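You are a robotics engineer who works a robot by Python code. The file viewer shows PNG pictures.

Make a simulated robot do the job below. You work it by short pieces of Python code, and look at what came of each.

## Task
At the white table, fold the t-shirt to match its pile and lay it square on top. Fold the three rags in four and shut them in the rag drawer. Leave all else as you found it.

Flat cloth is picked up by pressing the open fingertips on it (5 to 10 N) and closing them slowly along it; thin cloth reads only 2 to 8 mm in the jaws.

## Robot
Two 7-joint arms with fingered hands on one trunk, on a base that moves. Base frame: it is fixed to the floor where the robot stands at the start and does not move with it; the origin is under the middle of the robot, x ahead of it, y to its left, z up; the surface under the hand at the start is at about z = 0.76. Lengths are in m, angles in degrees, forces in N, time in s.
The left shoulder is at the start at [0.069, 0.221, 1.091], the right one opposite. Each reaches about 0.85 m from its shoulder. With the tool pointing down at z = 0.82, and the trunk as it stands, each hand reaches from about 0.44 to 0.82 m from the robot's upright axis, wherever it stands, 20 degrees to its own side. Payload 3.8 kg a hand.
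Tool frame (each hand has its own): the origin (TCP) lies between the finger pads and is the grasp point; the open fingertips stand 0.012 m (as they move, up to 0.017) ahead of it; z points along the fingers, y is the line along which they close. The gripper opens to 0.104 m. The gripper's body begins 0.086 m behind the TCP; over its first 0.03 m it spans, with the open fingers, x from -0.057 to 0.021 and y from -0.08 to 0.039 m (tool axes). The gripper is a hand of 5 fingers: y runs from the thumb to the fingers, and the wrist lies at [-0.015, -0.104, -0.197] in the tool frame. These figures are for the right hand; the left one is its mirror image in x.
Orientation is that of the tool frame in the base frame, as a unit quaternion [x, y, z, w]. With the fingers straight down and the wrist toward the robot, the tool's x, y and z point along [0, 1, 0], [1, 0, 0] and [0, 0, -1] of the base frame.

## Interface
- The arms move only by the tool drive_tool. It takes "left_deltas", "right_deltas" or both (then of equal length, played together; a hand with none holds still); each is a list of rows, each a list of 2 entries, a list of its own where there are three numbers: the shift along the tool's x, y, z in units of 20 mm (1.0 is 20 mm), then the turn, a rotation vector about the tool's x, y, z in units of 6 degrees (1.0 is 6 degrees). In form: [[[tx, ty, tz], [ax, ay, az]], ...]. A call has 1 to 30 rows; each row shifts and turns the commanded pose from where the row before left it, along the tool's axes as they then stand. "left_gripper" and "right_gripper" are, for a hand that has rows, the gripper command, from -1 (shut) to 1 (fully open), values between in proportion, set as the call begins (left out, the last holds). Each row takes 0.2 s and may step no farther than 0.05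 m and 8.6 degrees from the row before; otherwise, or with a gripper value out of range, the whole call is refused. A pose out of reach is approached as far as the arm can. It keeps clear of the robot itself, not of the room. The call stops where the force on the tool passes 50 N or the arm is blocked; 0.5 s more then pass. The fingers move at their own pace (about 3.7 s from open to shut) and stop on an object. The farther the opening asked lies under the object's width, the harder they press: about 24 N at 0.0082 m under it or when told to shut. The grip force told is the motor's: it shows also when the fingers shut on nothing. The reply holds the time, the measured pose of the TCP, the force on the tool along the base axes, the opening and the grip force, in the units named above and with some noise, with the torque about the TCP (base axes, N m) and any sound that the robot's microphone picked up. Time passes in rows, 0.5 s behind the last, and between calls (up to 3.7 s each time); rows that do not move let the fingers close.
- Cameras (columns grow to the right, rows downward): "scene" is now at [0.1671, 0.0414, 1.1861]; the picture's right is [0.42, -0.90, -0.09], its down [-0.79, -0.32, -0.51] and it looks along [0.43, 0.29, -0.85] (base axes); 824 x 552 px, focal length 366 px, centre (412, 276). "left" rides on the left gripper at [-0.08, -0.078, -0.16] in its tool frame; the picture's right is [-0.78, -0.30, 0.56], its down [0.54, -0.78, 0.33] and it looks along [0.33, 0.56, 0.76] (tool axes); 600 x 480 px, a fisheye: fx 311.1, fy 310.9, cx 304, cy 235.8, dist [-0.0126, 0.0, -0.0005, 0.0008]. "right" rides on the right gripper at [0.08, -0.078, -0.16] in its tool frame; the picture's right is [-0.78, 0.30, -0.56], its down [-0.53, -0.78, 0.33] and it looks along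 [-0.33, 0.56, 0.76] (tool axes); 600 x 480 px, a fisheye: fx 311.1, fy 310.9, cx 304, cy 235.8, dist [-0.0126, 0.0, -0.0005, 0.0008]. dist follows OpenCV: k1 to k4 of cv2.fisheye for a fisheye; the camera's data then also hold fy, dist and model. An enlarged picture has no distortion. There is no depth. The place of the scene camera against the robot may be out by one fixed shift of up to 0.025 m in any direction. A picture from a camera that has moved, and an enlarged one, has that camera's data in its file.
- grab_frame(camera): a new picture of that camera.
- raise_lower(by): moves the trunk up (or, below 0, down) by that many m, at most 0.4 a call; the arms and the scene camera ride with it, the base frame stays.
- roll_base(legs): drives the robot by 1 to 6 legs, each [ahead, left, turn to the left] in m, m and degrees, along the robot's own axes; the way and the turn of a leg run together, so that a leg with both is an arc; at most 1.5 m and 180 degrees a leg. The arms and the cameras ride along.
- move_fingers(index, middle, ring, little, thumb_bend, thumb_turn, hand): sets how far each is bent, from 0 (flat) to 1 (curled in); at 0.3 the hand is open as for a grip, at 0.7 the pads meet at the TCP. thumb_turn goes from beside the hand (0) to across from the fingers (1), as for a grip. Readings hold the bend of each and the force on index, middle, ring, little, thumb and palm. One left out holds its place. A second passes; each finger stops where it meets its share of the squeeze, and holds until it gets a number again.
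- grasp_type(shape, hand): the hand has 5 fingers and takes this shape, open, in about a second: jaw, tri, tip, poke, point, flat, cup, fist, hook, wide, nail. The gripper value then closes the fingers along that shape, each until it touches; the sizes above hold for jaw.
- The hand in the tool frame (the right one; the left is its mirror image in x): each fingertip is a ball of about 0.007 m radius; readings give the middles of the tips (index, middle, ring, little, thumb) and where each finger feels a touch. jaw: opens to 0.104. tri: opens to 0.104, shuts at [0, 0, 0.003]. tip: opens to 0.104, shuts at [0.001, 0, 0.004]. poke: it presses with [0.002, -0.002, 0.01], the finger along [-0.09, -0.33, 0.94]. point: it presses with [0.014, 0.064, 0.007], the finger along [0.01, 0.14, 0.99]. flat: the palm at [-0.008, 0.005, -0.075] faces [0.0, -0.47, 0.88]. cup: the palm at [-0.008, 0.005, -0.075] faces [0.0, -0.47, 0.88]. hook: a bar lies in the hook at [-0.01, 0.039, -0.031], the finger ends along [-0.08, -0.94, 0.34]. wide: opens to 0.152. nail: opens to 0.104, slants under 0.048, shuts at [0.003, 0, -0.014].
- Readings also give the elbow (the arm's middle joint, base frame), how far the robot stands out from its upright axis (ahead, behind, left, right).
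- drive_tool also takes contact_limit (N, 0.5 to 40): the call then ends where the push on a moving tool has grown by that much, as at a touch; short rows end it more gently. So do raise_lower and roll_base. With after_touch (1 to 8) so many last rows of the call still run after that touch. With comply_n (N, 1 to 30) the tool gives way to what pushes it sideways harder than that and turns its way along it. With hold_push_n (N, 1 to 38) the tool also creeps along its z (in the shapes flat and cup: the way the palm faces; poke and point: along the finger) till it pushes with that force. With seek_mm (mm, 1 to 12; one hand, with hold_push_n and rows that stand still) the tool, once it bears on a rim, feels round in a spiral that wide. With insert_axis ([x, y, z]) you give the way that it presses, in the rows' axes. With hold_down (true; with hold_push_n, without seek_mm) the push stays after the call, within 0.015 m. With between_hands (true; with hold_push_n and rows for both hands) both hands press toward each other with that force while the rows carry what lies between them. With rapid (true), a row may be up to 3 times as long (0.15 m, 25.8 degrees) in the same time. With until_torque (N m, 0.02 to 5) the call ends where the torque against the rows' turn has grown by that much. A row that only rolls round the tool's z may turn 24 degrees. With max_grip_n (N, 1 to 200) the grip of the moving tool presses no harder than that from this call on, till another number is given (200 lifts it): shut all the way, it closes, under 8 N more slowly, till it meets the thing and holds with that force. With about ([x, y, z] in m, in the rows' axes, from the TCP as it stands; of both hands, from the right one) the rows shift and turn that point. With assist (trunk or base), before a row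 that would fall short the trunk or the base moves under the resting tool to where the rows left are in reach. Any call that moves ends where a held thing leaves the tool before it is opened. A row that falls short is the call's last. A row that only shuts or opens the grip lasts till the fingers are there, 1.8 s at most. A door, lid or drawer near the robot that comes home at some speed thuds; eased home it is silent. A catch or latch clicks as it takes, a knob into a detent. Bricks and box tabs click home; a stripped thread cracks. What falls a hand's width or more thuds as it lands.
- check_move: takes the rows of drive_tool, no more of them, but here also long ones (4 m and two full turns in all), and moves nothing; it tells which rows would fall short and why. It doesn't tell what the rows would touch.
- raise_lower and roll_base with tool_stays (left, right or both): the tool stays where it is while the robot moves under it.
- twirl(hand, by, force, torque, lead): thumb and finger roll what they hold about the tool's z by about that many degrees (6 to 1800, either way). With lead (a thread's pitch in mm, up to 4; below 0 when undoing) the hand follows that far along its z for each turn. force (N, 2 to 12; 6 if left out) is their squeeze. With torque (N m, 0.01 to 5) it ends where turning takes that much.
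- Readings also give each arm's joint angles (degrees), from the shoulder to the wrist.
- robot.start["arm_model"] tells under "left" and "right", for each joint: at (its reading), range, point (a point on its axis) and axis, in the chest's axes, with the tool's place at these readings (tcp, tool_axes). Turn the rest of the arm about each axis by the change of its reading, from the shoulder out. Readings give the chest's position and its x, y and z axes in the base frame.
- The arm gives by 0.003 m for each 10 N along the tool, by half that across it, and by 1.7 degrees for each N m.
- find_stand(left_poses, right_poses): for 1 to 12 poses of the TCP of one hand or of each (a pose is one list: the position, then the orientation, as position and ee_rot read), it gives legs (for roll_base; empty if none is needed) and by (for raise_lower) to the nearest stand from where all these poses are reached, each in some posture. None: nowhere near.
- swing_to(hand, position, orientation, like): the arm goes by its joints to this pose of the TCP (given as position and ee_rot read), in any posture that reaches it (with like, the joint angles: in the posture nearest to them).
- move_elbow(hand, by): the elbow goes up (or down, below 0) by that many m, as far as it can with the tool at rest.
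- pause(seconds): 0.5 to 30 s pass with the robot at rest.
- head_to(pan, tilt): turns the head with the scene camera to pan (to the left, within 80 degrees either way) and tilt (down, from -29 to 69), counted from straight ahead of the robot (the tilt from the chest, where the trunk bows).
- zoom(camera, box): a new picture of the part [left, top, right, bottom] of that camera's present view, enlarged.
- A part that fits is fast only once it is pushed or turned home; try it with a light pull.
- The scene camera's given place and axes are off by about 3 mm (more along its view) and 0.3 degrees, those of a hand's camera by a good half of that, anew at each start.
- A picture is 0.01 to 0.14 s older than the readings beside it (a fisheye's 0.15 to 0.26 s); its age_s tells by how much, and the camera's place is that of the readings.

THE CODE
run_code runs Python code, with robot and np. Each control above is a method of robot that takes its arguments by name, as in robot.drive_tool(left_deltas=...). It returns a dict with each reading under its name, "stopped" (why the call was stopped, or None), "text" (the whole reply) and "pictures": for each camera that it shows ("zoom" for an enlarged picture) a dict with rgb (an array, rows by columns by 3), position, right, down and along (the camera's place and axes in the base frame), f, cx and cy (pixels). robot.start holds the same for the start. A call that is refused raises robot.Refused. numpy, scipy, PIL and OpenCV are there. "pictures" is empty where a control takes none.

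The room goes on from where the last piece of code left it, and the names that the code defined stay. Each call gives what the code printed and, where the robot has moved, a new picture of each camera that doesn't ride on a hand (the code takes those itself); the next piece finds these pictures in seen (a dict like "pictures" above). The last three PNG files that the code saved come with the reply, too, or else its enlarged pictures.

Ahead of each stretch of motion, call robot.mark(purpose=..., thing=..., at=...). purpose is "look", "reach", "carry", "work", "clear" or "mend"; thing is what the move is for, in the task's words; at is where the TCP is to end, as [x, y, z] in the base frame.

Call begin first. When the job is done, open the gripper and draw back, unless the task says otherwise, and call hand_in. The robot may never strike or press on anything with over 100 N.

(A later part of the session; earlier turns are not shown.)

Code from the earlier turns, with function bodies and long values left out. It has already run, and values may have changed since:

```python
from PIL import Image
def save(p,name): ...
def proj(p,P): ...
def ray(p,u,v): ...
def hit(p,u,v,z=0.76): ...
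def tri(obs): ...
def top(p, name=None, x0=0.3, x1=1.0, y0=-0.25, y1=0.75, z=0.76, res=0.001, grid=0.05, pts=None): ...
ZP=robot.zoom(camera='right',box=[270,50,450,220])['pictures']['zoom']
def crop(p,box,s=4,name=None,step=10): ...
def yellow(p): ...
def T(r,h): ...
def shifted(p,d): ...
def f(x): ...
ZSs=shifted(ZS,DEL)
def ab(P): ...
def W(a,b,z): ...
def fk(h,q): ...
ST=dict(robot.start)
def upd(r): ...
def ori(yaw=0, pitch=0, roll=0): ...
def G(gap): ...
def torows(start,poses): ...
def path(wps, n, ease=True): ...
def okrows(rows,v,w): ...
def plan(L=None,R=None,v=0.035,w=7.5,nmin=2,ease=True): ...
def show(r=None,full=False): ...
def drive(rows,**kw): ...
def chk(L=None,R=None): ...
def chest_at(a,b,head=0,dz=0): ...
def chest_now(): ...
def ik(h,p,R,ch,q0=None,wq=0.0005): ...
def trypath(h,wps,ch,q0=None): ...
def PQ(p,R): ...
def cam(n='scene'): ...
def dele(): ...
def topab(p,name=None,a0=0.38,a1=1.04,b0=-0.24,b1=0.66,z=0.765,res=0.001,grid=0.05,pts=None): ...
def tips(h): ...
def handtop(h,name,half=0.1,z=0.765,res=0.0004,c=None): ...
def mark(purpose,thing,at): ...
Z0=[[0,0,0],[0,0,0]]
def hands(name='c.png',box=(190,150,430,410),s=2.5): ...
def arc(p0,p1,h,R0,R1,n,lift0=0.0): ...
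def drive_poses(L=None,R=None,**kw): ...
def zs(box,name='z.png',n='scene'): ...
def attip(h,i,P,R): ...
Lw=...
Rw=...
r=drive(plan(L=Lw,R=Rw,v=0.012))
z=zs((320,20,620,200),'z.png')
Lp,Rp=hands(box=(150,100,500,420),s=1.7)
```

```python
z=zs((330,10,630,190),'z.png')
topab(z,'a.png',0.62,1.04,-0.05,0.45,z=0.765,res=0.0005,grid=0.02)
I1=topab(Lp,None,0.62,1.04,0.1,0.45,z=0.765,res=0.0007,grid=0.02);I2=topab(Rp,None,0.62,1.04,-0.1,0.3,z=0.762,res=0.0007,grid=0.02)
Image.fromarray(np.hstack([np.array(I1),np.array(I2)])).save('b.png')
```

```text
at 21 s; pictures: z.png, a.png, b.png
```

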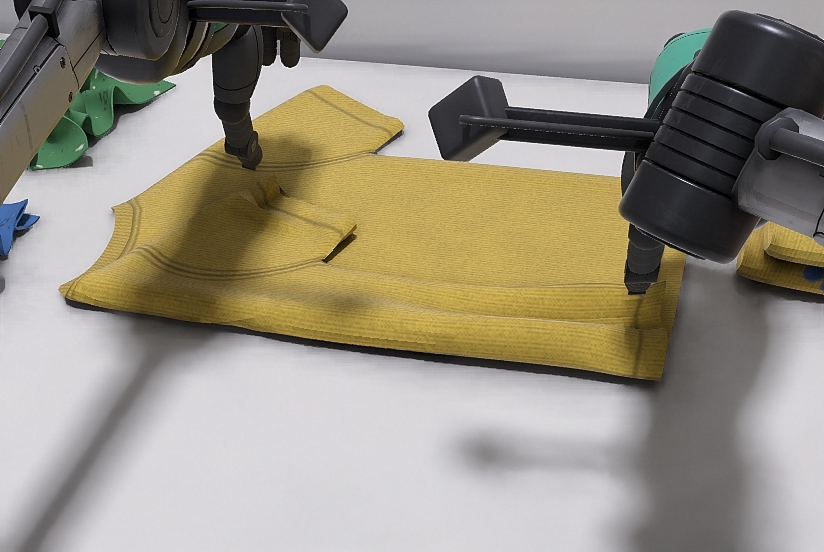

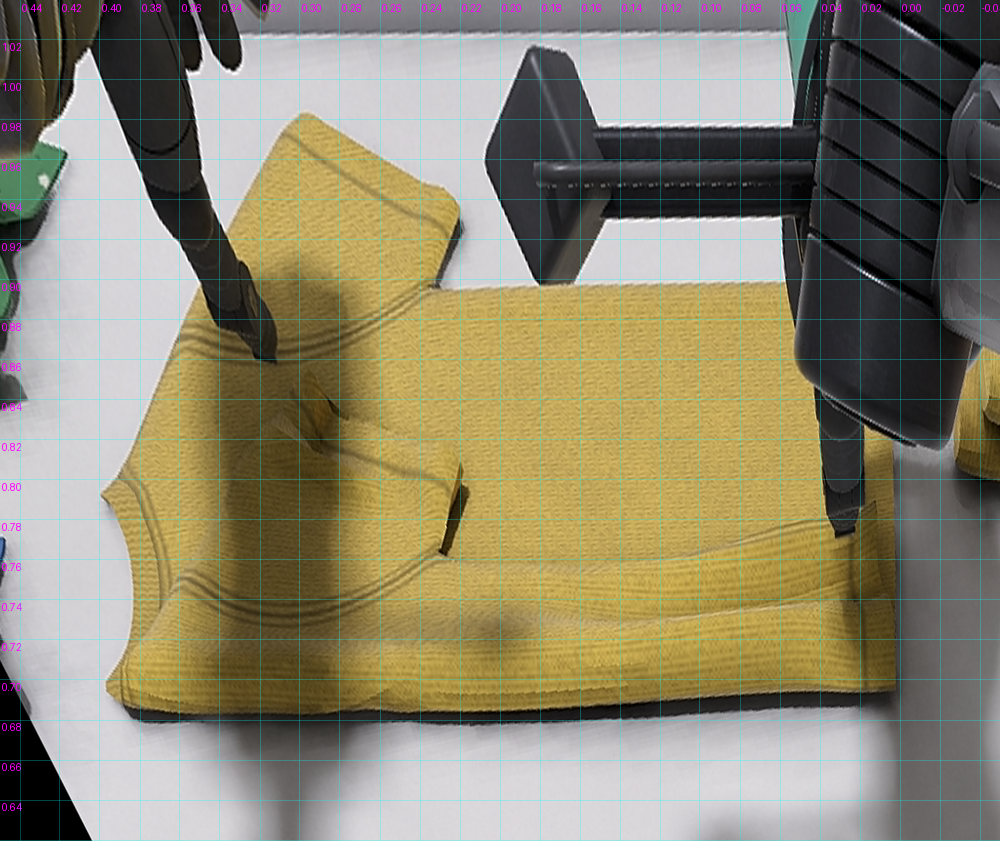

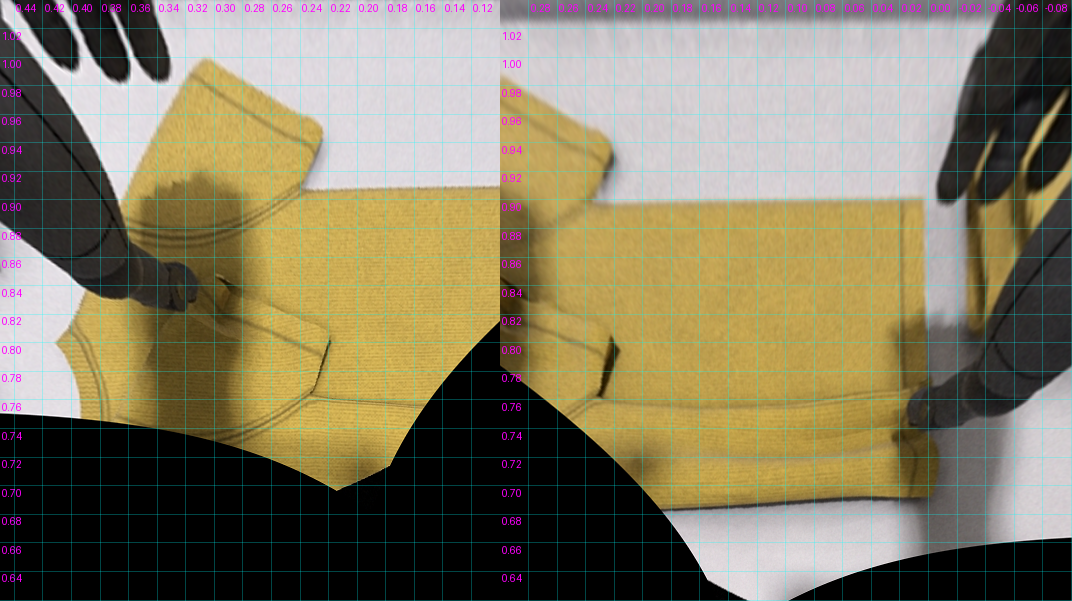

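```python
def leg_to(a,b,head=0):
    x,y,h=ST['robot x, y, heading']; d=(W(a,b,0)-np.array([x,y,0]))[:2]; turn=5+head-h
    th=np.radians(h+turn/2); k=1.0 if abs(turn)<1e-3 else np.radians(turn/2)/np.sin(np.radians(turn/2))
    return [float(k*(d[0]*np.cos(th)+d[1]*np.sin(th))),float(k*(-d[0]*np.sin(th)+d[1]*np.cos(th))),float(turn)]
ch=chest_at(0.195,0.14)
print(trypath('left',[T(ST,'left'),(W(0.952,0.288,0.777),ori()),(W(0.71,0.288,0.785),ori(0,10)),(W(0.65,0.288,0.785),ori(0,-15))],ch,ST['left_joint angles']))
print(trypath('right',[T(ST,'right'),(W(0.878,0.03,0.772),ori()),(W(0.75,0.03,0.785),ori(0,-15))],ch,ST['right_joint angles']))
mark('reach','t-shirt',W(0.952,0.288,0.80))
r=upd(robot.roll_base(legs=[leg_to(0.195,0.14)],tool_stays='both'))
print(r['text']); show(r)
```

```text
[(0, [32, 18, -21, 107, -2, -62, 28]), (0, [69, 2, -19, 44, 9, -62, 13]), (0, [15, 15, -17, 125, -2, -80, 23]), (0, [24, 11, -15, 122, 8, -109, 20])]
[(0, [76, 51, -88, 123, 4, -72, 87]), (0, [81, 28, -78, 74, 43, -61, 52]), (0, [80, 39, -77, 97, 55, -79, 58])]
clock: 26.2
left_position: [0.8044, 0.3679, 0.8297]
left_ee_rot: [0.659, 0.72, 0.161, 0.147]
left_force: [0.2, -0.1, -0.1]
left_wrist_torque: [0.0, 0.02, 0.03]
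left_finger_gap: 0.0581
left_grasp_force: 0.1
left_shape: jaw
left_bend: [0.47, 0.47, 0.47, 0.47, 0.5, 1.0]
left_finger forces: [0.0, 0.0, 0.0, 0.0, 0.0, 0.1]
left_fingertips: [[-0.0064, 0.037, 0.0048], [0.0105, 0.0365, 0.0035], [0.0282, 0.0371, -0.0004], [0.0429, 0.0389, -0.0121], [-0.0001, -0.0379, 0.0022]]
left_joint angles: [32.9, 20.0, -23.5, 106.9, -1.7, -61.8, 31.2]
left_elbow: [0.344, 0.4861, 0.8409]
right_position: [0.7453, 0.0951, 0.8239]
right_ee_rot: [0.658, 0.721, 0.161, 0.149]
right_force: [0.0, 0.9, -0.7]
right_wrist_torque: [-0.06, -0.04, -0.13]
right_finger_gap: 0.0602
right_grasp_force: 0.0
right_shape: jaw
right_bend: [0.47, 0.47, 0.47, 0.47, 0.47, 1.0]
right_finger forces: [0.0, 0.0, 0.1, 0.1, 0.1, 0.1]
right_fingertips: [[0.0059, 0.0381, 0.0046], [-0.0105, 0.0373, 0.0037], [-0.0269, 0.0372, 0.0], [-0.043, 0.0388, -0.0122], [0.001, -0.0382, 0.0026]]
right_joint angles: [77.9, 51.6, -89.1, 123.0, 4.6, -71.6, 87.8]
right_elbow: [0.4732, -0.247, 1.008]
trunk travel left (down, up): [-0.175, 0.282]
robot x, y, heading: [0.18, 0.1629, 5.2]
stands out: [0.69, 0.36, 0.38, 0.49]
chest position: [0.2088, 0.1619, 1.0988]
chest axes: [[0.9743, 0.0894, -0.2067], [-0.0913, 0.9958, 0.0003], [0.2059, 0.0186, 0.9784]]
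head pan, tilt: [25.7, 48.2]
left ab [0.8334 0.2964 0.8297] rot [-25.2   0.   -0.1] F [0.2, -0.1, -0.1] gap 0.0581 gf 0.1 ff [0.0, 0.0, 0.0, 0.0, 0.0, 0.1] q [32.9, 20.0, -23.5, 106.9, -1.7, -61.8, 31.2]
right ab [0.7508 0.0298 0.8239] rot [-25.3  -0.1  -0.2] F [0.0, 0.9, -0.7] gap 0.0602 gf 0.0 ff [0.0, 0.0, 0.1, 0.1, 0.1, 0.1] q [77.9, 51.6, -89.1, 123.0, 4.6, -71.6, 87.8]
t 26.2 base [0.18, 0.1629, 5.2] chest [0.2088, 0.1619, 1.0988]
at 26 s; pictures: scene
```

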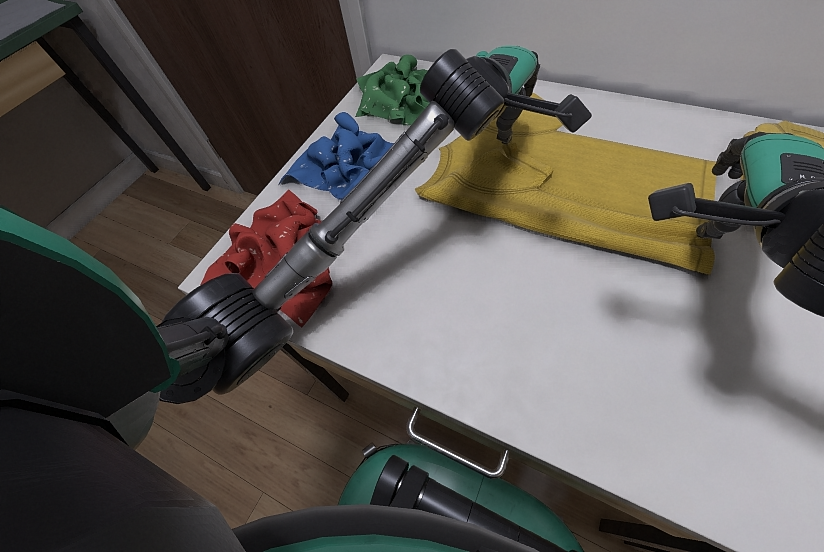

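```python
mark('reach','t-shirt',W(0.950,0.288,0.80))
r=upd(robot.head_to(pan=0,tilt=42))
r=upd(robot.move_elbow(hand='left',by=0.07)); print(ST['left_elbow'])
r=drive(plan(L=[(W(0.948,0.288,0.803),ori())],R=[(W(0.876,0.030,0.803),ori())],v=0.022,w=5),left_gripper=G(0.031),right_gripper=G(0.031))
show(r,True); print(ST['left_elbow'],ST['right_elbow'])
Lp=handtop('left','a.png',z=0.7675); Rp=handtop('right','b.png',z=0.762)
Sc=cam(); topab(Sc,'c.png')
```

```text
[0.369, 0.566, 0.9071]
left ab [0.9472 0.2878 0.8025] rot [ 0.5 -0.3  0.1] F [-0.2, 0.0, 0.3] gap 0.0329 gf 0.0 ff [0.1, 0.1, 0.0, 0.0, 0.0, 0.1] q [76.6, 11.7, -46.7, 45.6, 32.2, -62.1, 24.2]
   tips [[-0.006, 0.0223, 0.0049], [0.0107, 0.0229, 0.0035], [0.0281, 0.0238, 0.0003], [0.042, 0.0257, -0.012], [0.0, -0.0237, 0.0027]] bend [0.59, 0.58, 0.58, 0.58, 0.57, 1.0]
right ab [0.8754 0.0302 0.8034] rot [0.1 0.1 0.1] F [-0.1, 0.2, 0.2] gap 0.0298 gf 0.0 ff [0.0, 0.0, 0.0, 0.0, 0.1, 0.1] q [87.1, 30.3, -83.0, 75.9, 48.8, -61.9, 53.8]
   tips [[0.0056, 0.0214, 0.0048], [-0.0108, 0.0234, 0.0039], [-0.0269, 0.0233, 0.0002], [-0.043, 0.026, -0.0122], [0.0004, -0.0247, 0.0031]] bend [0.58, 0.58, 0.58, 0.58, 0.59, 1.0]
t 30.7 base [0.18, 0.1629, 5.2] chest [0.2084, 0.1621, 1.0997]
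[0.494, 0.4488, 0.9861] [0.5369, -0.1519, 1.027]
at 31 s; pictures: scene, a.png, b.png, c.png
```

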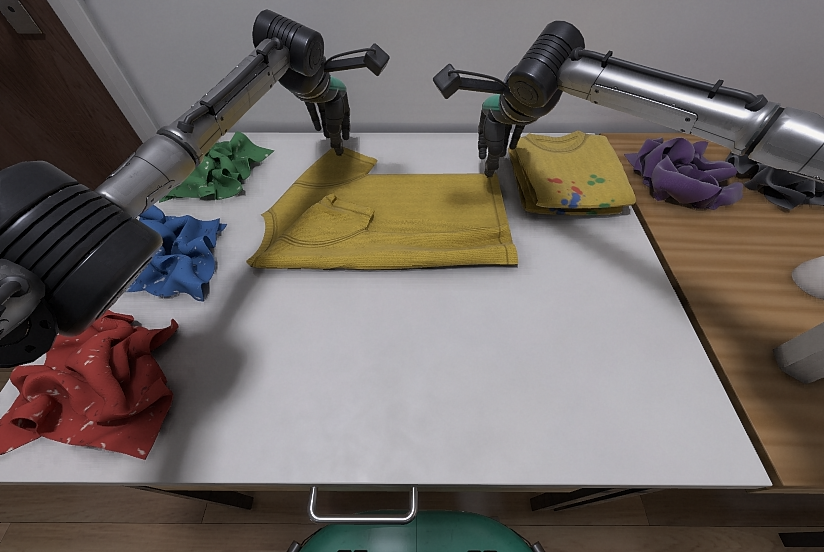

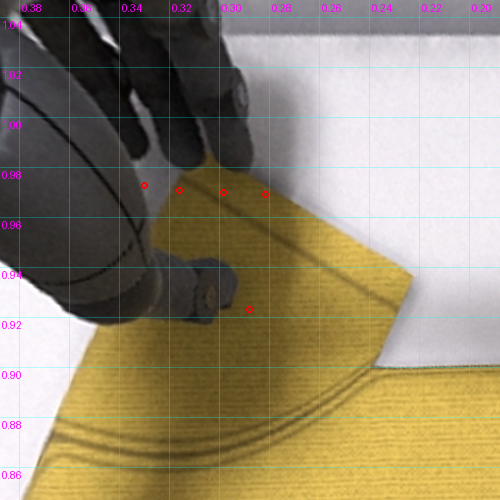

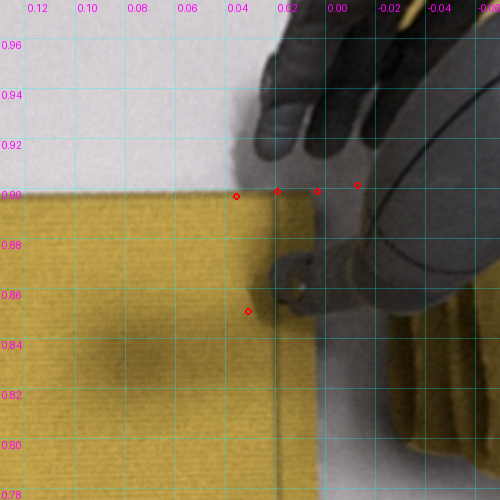

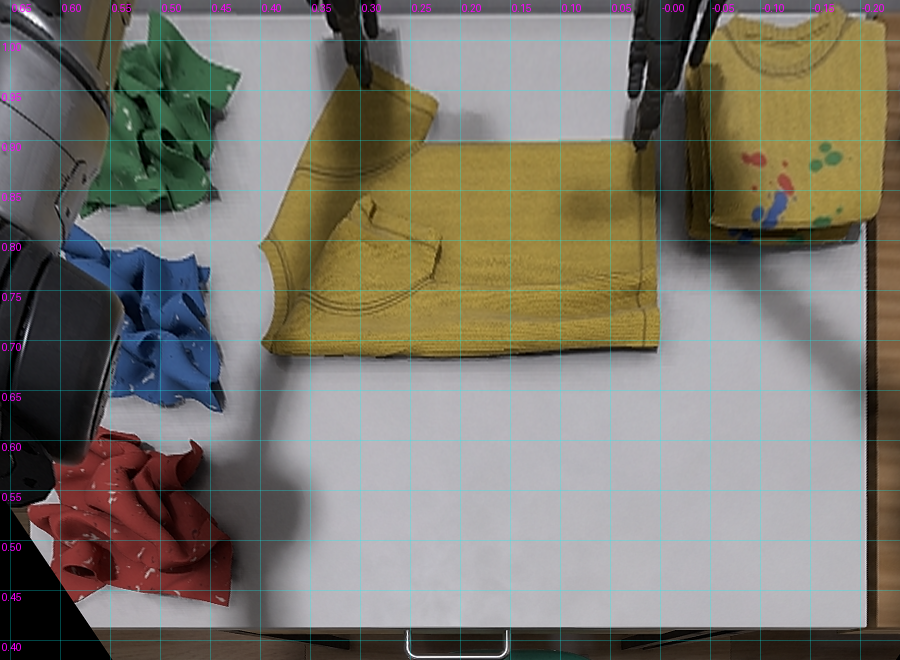

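```python
ZP2=zs((495,115,655,225),'z.png')
ZG=zs((0,110,300,470),'z2.png')
print({k:v for k,v in ZP2.items() if k!='rgb'})
```

```text
{'position': array([0.3495, 0.1856, 1.1838]), 'right': array([ 9.170e-02, -9.958e-01, -1.000e-04]), 'down': array([-0.8033, -0.0739, -0.591 ]), 'along': array([ 0.5885,  0.0543, -0.8067]), 'f': 1833.9, 'cx': -406.0, 'cy': 807.9, 'age_s': 0.035}
at 31 s; pictures: z.png, z2.png
```

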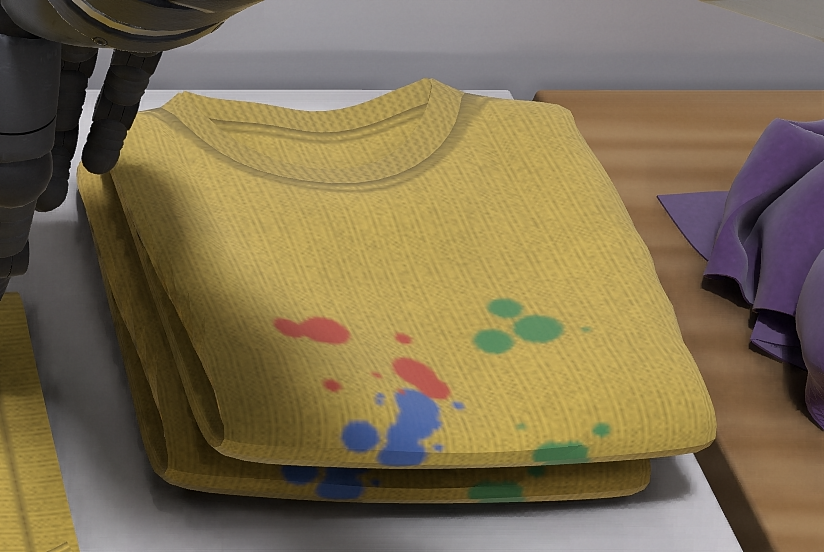

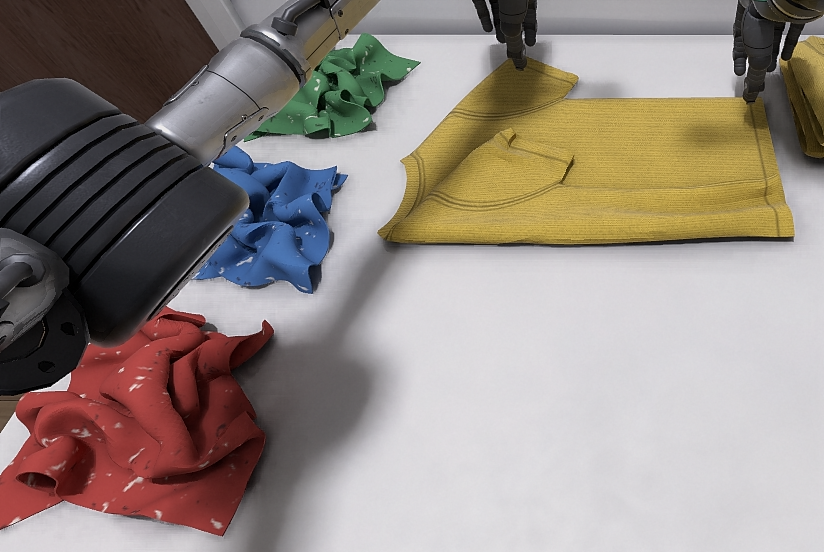

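```python
for nm,o in dict(g1=[(ZP2,538,328),(ZP,333,447)],g2=[(ZP2,494,341),(ZP,308,438)],g3=[(ZP2,505,308),(ZP,323,424)],r1=[(ZP2,332,385),(ZP,214,400)],r2=[(ZP2,403,339),(ZP,266,404)],g4=[(ZP2,601,429),(ZSs,511,394)],colR=[(ZP2,430,79),(ZP,354,277)],colL=[(ZP2,184,92),(ZP,233,181)]).items():
    X,e=tri(o); print(nm,np.round(ab(X),4),e)
topab(ZP2,'a.png',0.74,1.04,-0.26,0.04,z=0.792,res=0.0004,grid=0.02)
```

```text
g1 [ 0.8824 -0.1751  0.7636] [0.0004 0.0004]
g2 [ 0.8834 -0.1621  0.7573] [0. 0.]
g3 [ 0.8972 -0.1686  0.7607] [0. 0.]
r1 [ 0.8535 -0.0952  0.7623] [0.0009 0.0009]
r2 [ 0.8872 -0.1316  0.7549] [0.0001 0.0001]
g4 [ 0.7961 -0.1556  0.7953] [0.0004 0.0004]
colR [ 1.0185 -0.1672  0.7742] [0.0016 0.0016]
colL [ 1.0041 -0.0673  0.776 ] [0.0027 0.0027]
at 31 s; pictures: a.png
```

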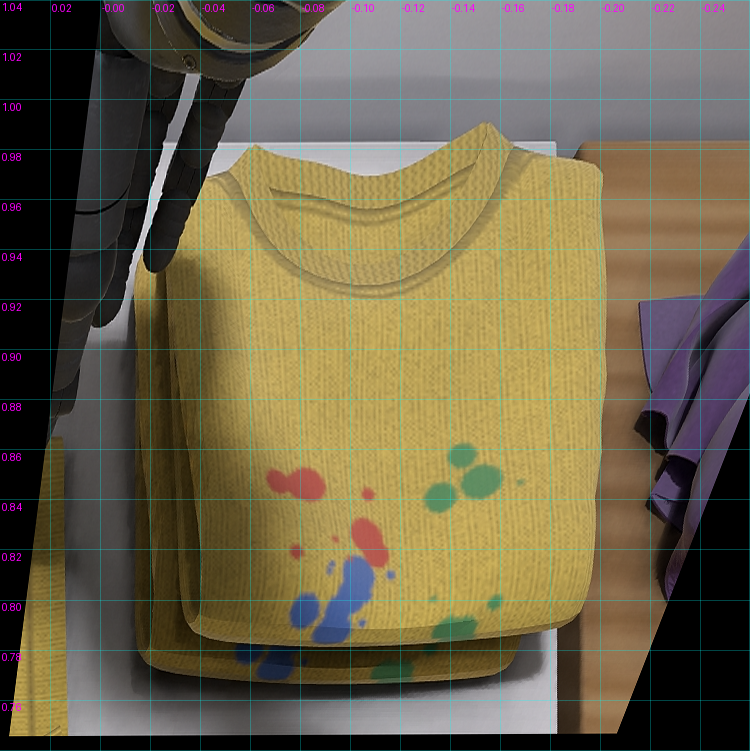

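```python
def press(hs,n=6,F=6):
    r=drive({h+'_deltas':[Z0]*n for h in hs},hold_push_n=F)
    for k in range(3):
        if all(ST[h+'_force'][2]>F*0.65 for h in hs): break
        r=drive({h+'_deltas':[Z0]*3 for h in hs},hold_push_n=F)
    return r
def pinch(hs,shift,F=6,n=6):
    rows={}; kw={}
    for h in hs:
        s=shift[h] if isinstance(shift,dict) else shift
        rows[h+'_deltas']=[[[0,s/0.02/n,0],[0,0,0]]]*n+[Z0]*3; kw[h+'_gripper']=-1
    return drive(rows,hold_push_n=F,**kw)
mark('reach','t-shirt',W(0.952,0.291,0.777))
r=drive(plan(L=[(W(0.952,0.291,0.784),ori())],R=[(W(0.876,0.028,0.780),ori())],v=0.01))
r=press(('left','right')); show(r); print(ST['left_wrist_torque'],ST['right_wrist_torque'])
mark('work','t-shirt',W(0.94,0.291,0.777))
r=pinch(('left','right'),-0.012); show(r)
Lp,Rp=hands()
z=zs((230,110,530,290),'z.png')
```

```text
left ab [0.952  0.2905 0.7784] rot [-0.6  0.2  0.1] F [0.8, 0.3, 5.7] gap 0.0274 gf 1.8 ff [0.0, 0.0, 0.0, 0.1, 0.1, 0.0] q [75.7, 10.2, -47.0, 41.2, 31.0, -57.2, 23.5]
right ab [0.8753 0.0277 0.7712] rot [0.1 0.1 0.1] F [-0.2, -0.2, 5.8] gap 0.03 gf 0.0 ff [0.0, 0.0, 0.0, 0.1, 0.0, 0.0] q [84.0, 29.4, -83.4, 73.4, 46.6, -58.6, 54.1]
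t 33.5 base [0.18, 0.1629, 5.2] chest [0.2072, 0.1619, 1.0999]
[-0.03, -0.07, 0.0] [-0.03, 0.13, 0.0]
left ab [0.9407 0.2913 0.7789] rot [-0.7  0.2  0.1] F [0.8, 0.1, 6.4] gap 0.0051 gf 23.8 ff [0.0, 0.0, 0.0, 0.0, 0.1, 0.1] q [73.0, 13.1, -47.0, 48.4, 30.2, -59.9, 25.9]
right ab [0.8636 0.0284 0.7714] rot [-0.1  0.1  0.1] F [-0.5, 0.2, 4.2] gap 0.0 gf 23.5 ff [0.1, 0.1, 0.0, 0.1, 0.0, 0.0] q [83.5, 31.3, -83.4, 77.5, 45.2, -59.8, 56.3]
t 35.8 base [0.18, 0.1629, 5.2] chest [0.2071, 0.162, 1.0998]
at 37 s; pictures: scene, c.png, z.png
```

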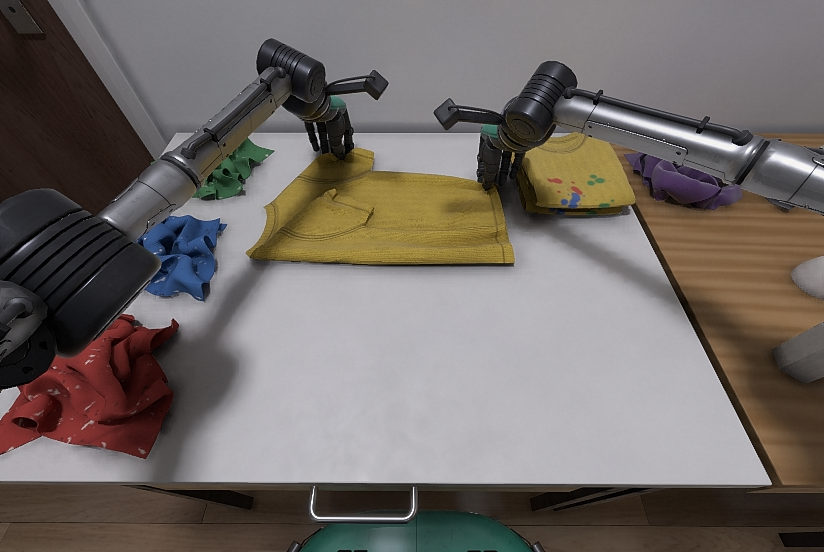

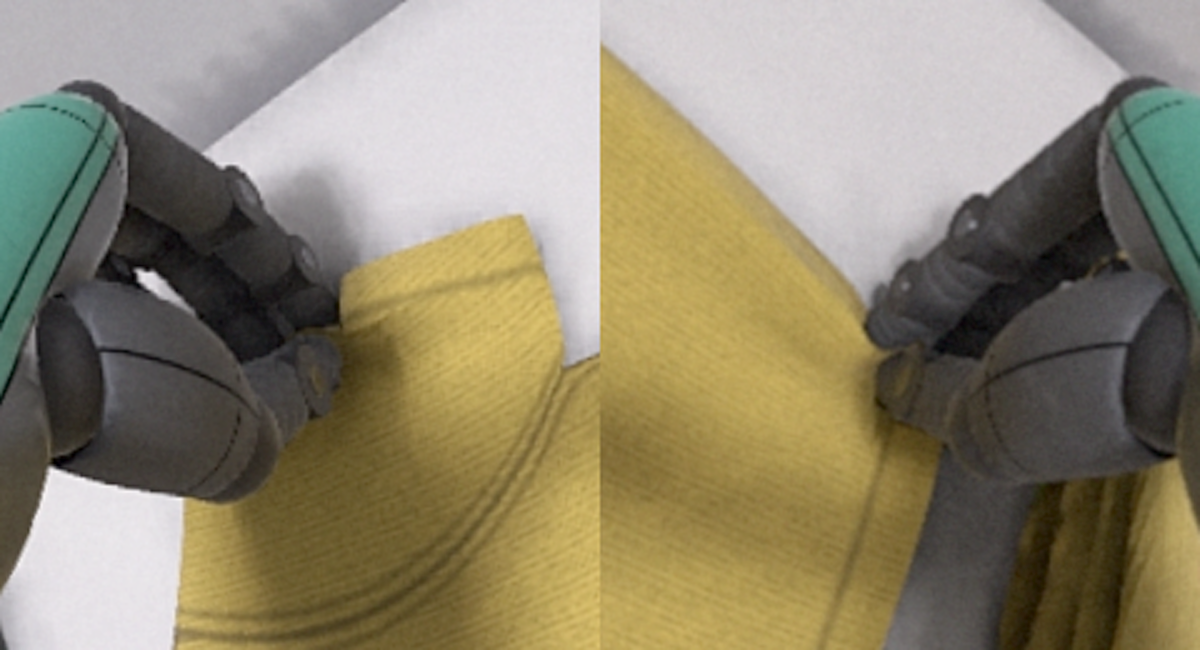

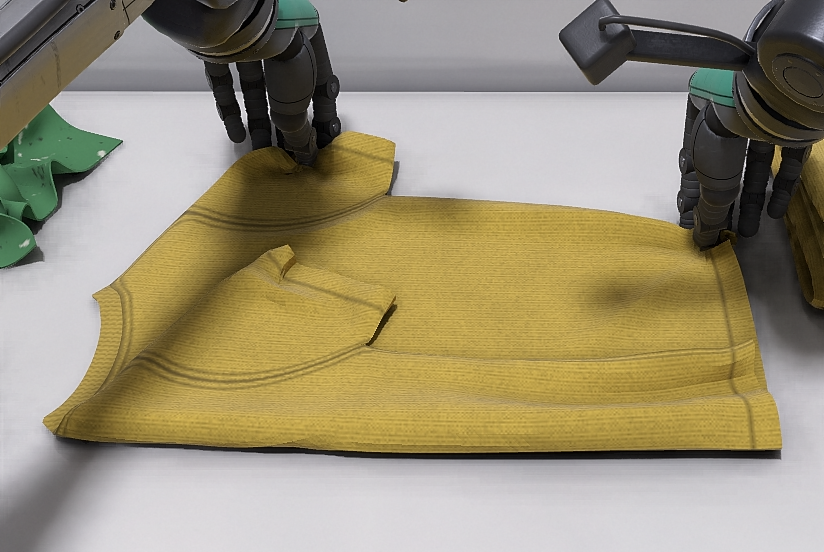

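```python
pl,Rl=T(ST,'left'); pr,Rr=T(ST,'right')
mark('work','t-shirt',W(0.756,0.291,0.80))
r=drive_poses(arc(pl,W(0.757,0.291,0.803),0.072,Rl,ori(0,12),16),arc(pr,W(0.829,0.028,0.789),0.02,Rr,ori(0,12),16))
show(r)
Lp,Rp=hands(box=(150,100,500,420),s=1.7)
z=zs((230,110,530,290),'z.png')
topab(z,'a.png',0.62,1.0,-0.05,0.45,z=0.77,res=0.0005,grid=0.02)
```

```text
left ab [0.7561 0.2915 0.7998] rot [-11.1   0.1   0.2] F [0.3, -0.3, 0.0] gap 0.0 gf 24.3 ff [0.1, 0.0, 0.1, 0.1, 0.0, 0.0] q [43.6, 42.0, -44.5, 116.3, 15.8, -74.3, 52.1]
right ab [0.8295 0.0276 0.7849] rot [-11.9  -0.2  -0.1] F [-0.2, 0.9, 0.3] gap 0.0 gf 23.8 ff [0.0, 0.1, 0.1, 0.0, 0.1, 0.0] q [79.5, 40.7, -83.9, 97.5, 25.9, -61.6, 71.8]
t 40.8 base [0.18, 0.1629, 5.2] chest [0.2089, 0.1623, 1.0988]
at 41 s; pictures: scene, c.png, z.png, a.png
```

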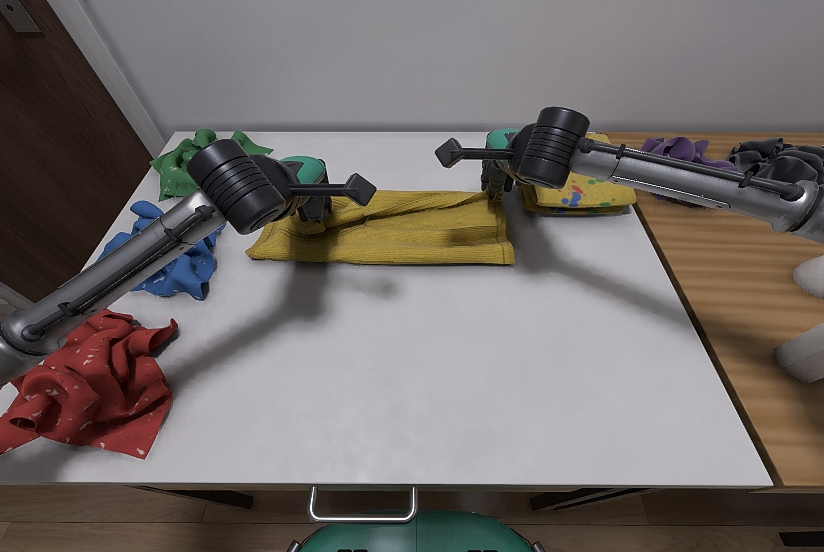

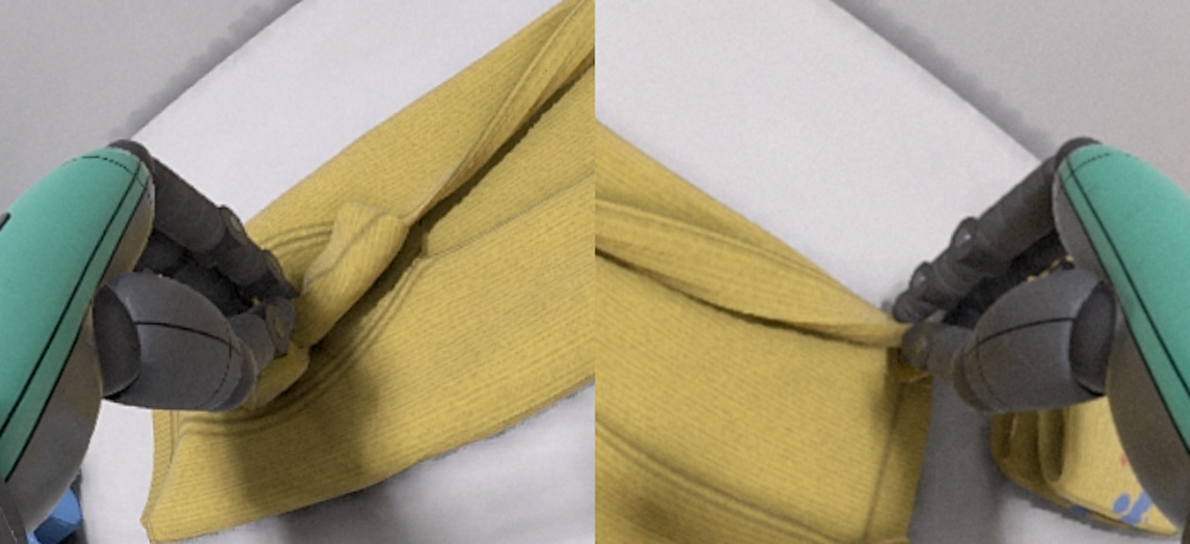

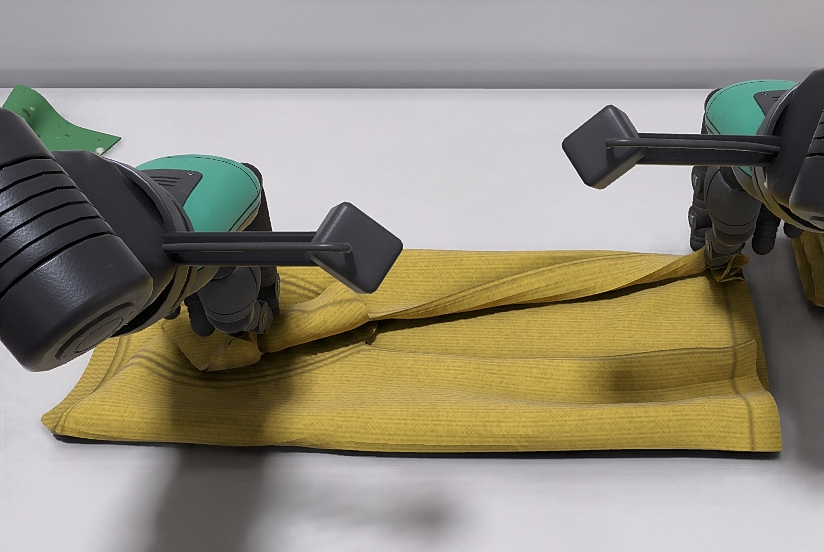

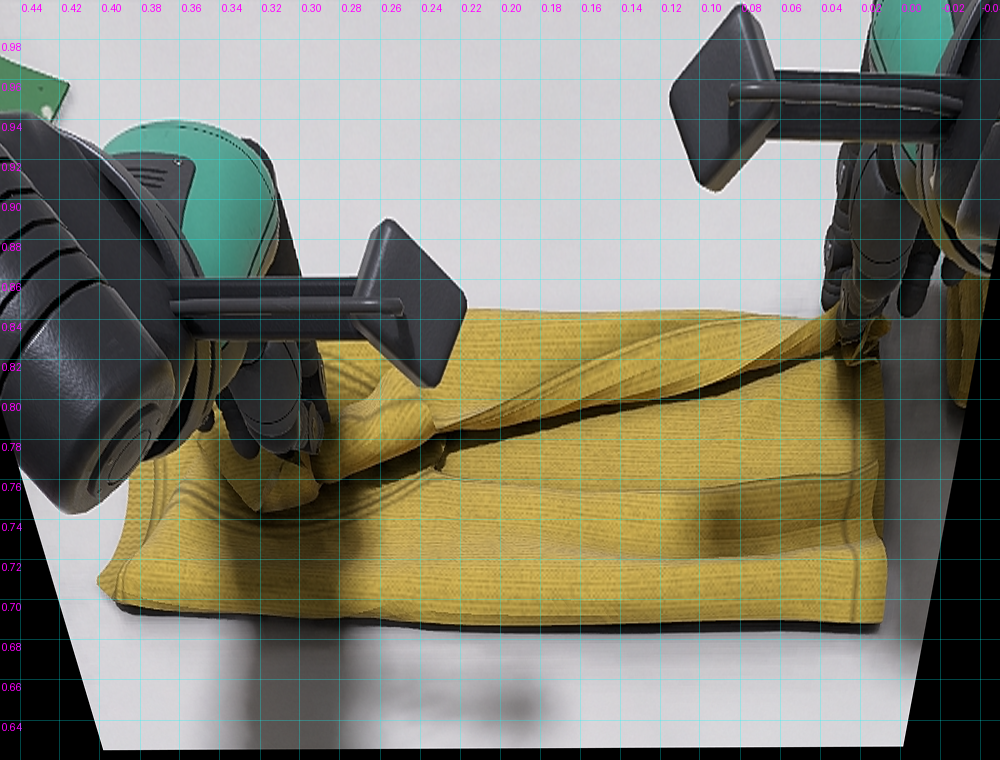

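```python
mark('work','t-shirt',W(0.774,0.291,0.798))
r=drive(plan(L=[(W(0.775,0.291,0.799),ori(0,10))],R=[(W(0.838,0.028,0.787),ori(0,10))],nmin=3))
mark('clear','t-shirt',W(0.748,0.291,0.80))
r=drive(plan(L=[(W(0.748,0.291,0.803),ori(0,-4))],R=[(W(0.811,0.028,0.792),ori(0,-4))],nmin=10,ease=False),left_gripper=G(0.06),right_gripper=G(0.06))
show(r)
Lp,Rp=hands(box=(150,100,500,420),s=1.7)
z=zs((230,110,530,290),'z.png')
topab(z,'a.png',0.62,1.0,-0.05,0.45,z=0.77,res=0.0005,grid=0.02)
```

```text
left ab [0.7477 0.2908 0.8029] rot [ 4.2 -0.1  0.1] F [-0.5, -0.2, -0.2] gap 0.0593 gf 0.1 ff [0.1, 0.1, 0.0, 0.0, 0.1, 0.0] q [51.5, 37.7, -43.6, 108.8, 31.7, -86.2, 45.4]
right ab [0.8108 0.0278 0.7925] rot [ 4.   0.2 -0. ] F [0.3, -0.1, 0.3] gap 0.0591 gf 0.0 ff [0.1, 0.0, 0.1, 0.0, 0.0, 0.0] q [84.3, 37.8, -82.0, 91.4, 48.4, -68.5, 59.1]
t 44.5 base [0.18, 0.1629, 5.2] chest [0.2091, 0.1623, 1.0985]
at 44 s; pictures: scene, c.png, z.png, a.png
```

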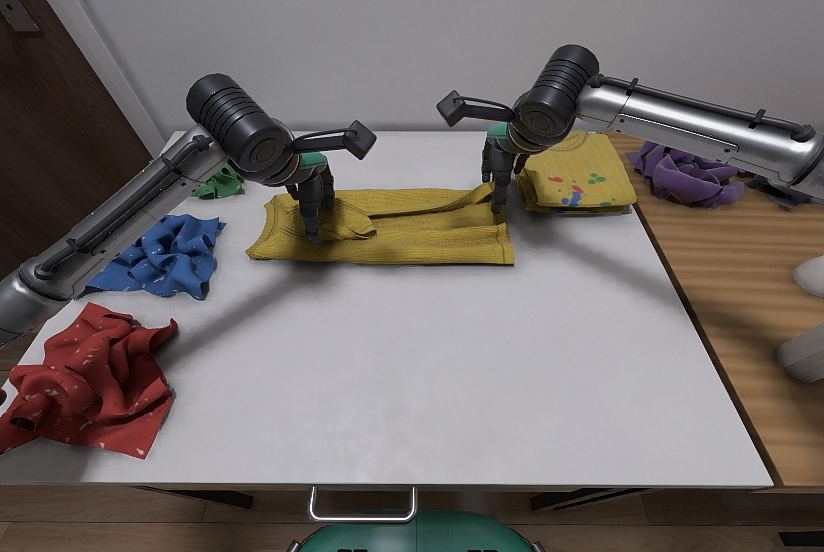

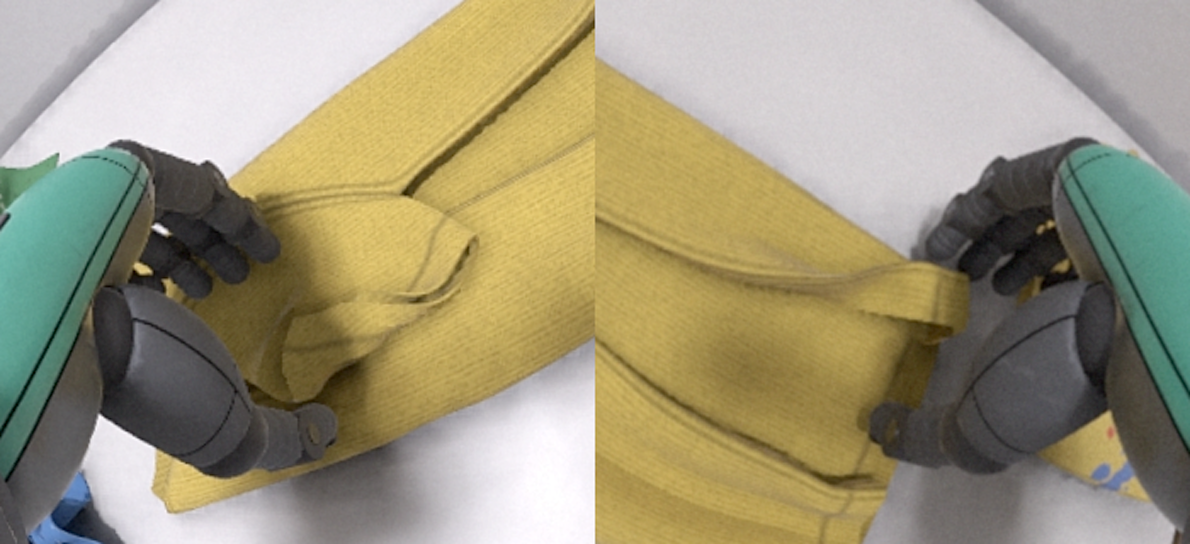

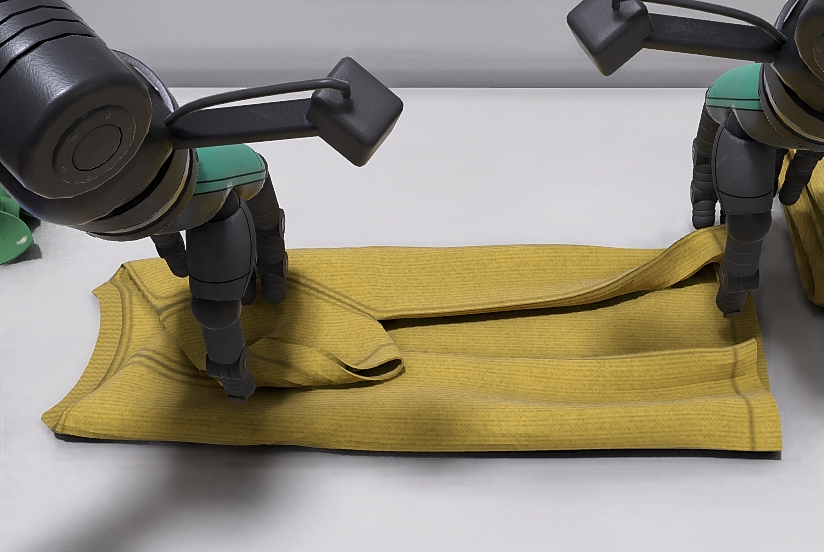

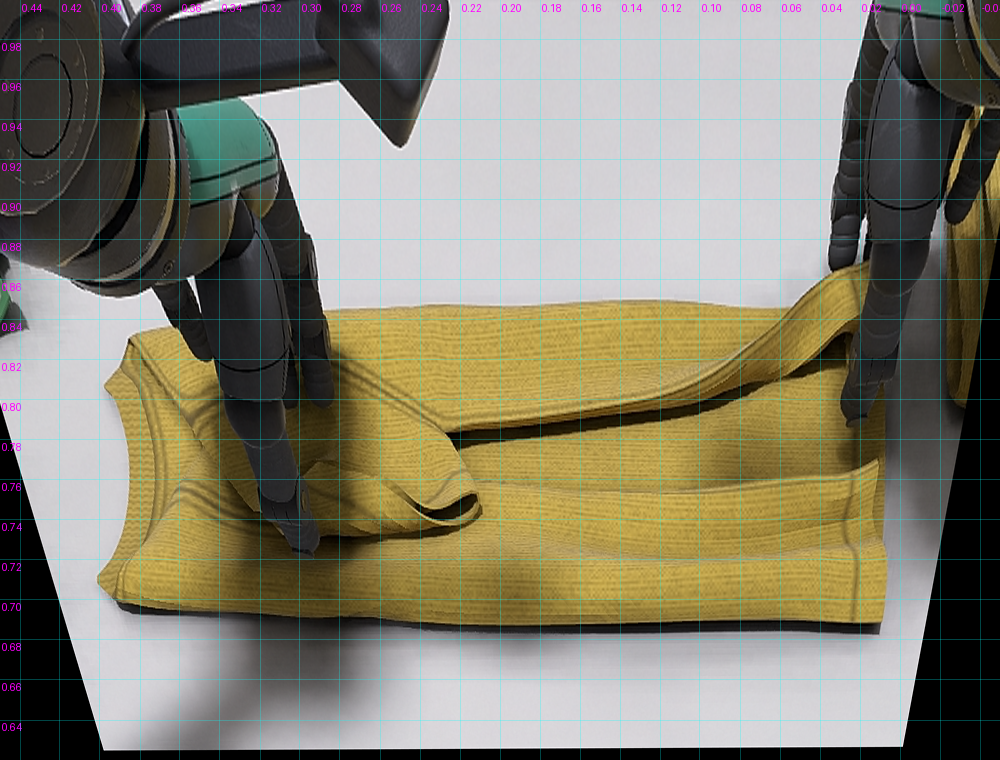

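```python
Lw=[attip('left',1,W(0.775,0.297,0.792),ori(0,-8)),attip('left',1,W(0.745,0.295,0.790),ori(0,-10)),attip('left',1,W(0.705,0.295,0.789),ori(0,-10)),attip('left',1,W(0.69,0.295,0.82),ori(0,-6))]
Rw=[attip('right',1,W(0.84,0.018,0.783),ori(0,-8)),attip('right',1,W(0.815,0.02,0.780),ori(0,-10)),attip('right',1,W(0.782,0.022,0.778),ori(0,-10)),attip('right',1,W(0.772,0.022,0.815),ori(0,-6))]
chk(Lw,Rw)
mark('work','t-shirt',Lw[-1][0])
r=drive(plan(L=Lw,R=Rw,v=0.012))
show(r); print(ST['left_elbow'])
Lp,Rp=hands(box=(150,50,550,400),s=1.5)
z=zs((230,130,530,310),'z.png')
topab(z,'a.png',0.60,0.95,-0.05,0.45,z=0.77,res=0.0005,grid=0.02)
```

```text
every row is in reach
left fingertips at the last pose, as now bent (base frame): [[0.663, 0.336, 0.821], [0.661, 0.353, 0.821], [0.661, 0.37, 0.824], [0.663, 0.386, 0.836], [0.588, 0.336, 0.829]]
right fingertips at the last pose, as now bent (base frame): [[0.766, 0.105, 0.815], [0.768, 0.088, 0.815], [0.77, 0.073, 0.819], [0.775, 0.057, 0.831], [0.692, 0.093, 0.824]]
left ab [0.6535 0.2839 0.8279] rot [6.  0.1 0. ] F [-0.2, 0.1, -0.2] gap 0.0593 gf 0.0 ff [0.0, 0.1, 0.0, 0.0, 0.0, 0.0] q [45.7, 44.6, -41.7, 129.1, 34.0, -96.5, 54.3]
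right ab [0.7358 0.0322 0.8228] rot [ 6.  -0.2  0.2] F [0.0, 0.0, 0.1] gap 0.0591 gf 0.1 ff [0.0, 0.1, 0.0, 0.0, 0.1, 0.1] q [85.0, 45.2, -80.9, 109.7, 49.5, -78.0, 66.5]
t 47.6 base [0.18, 0.1629, 5.2] chest [0.2088, 0.1623, 1.099]
[0.3512, 0.5891, 0.9188]
at 48 s; pictures: scene, c.png, z.png, a.png
```

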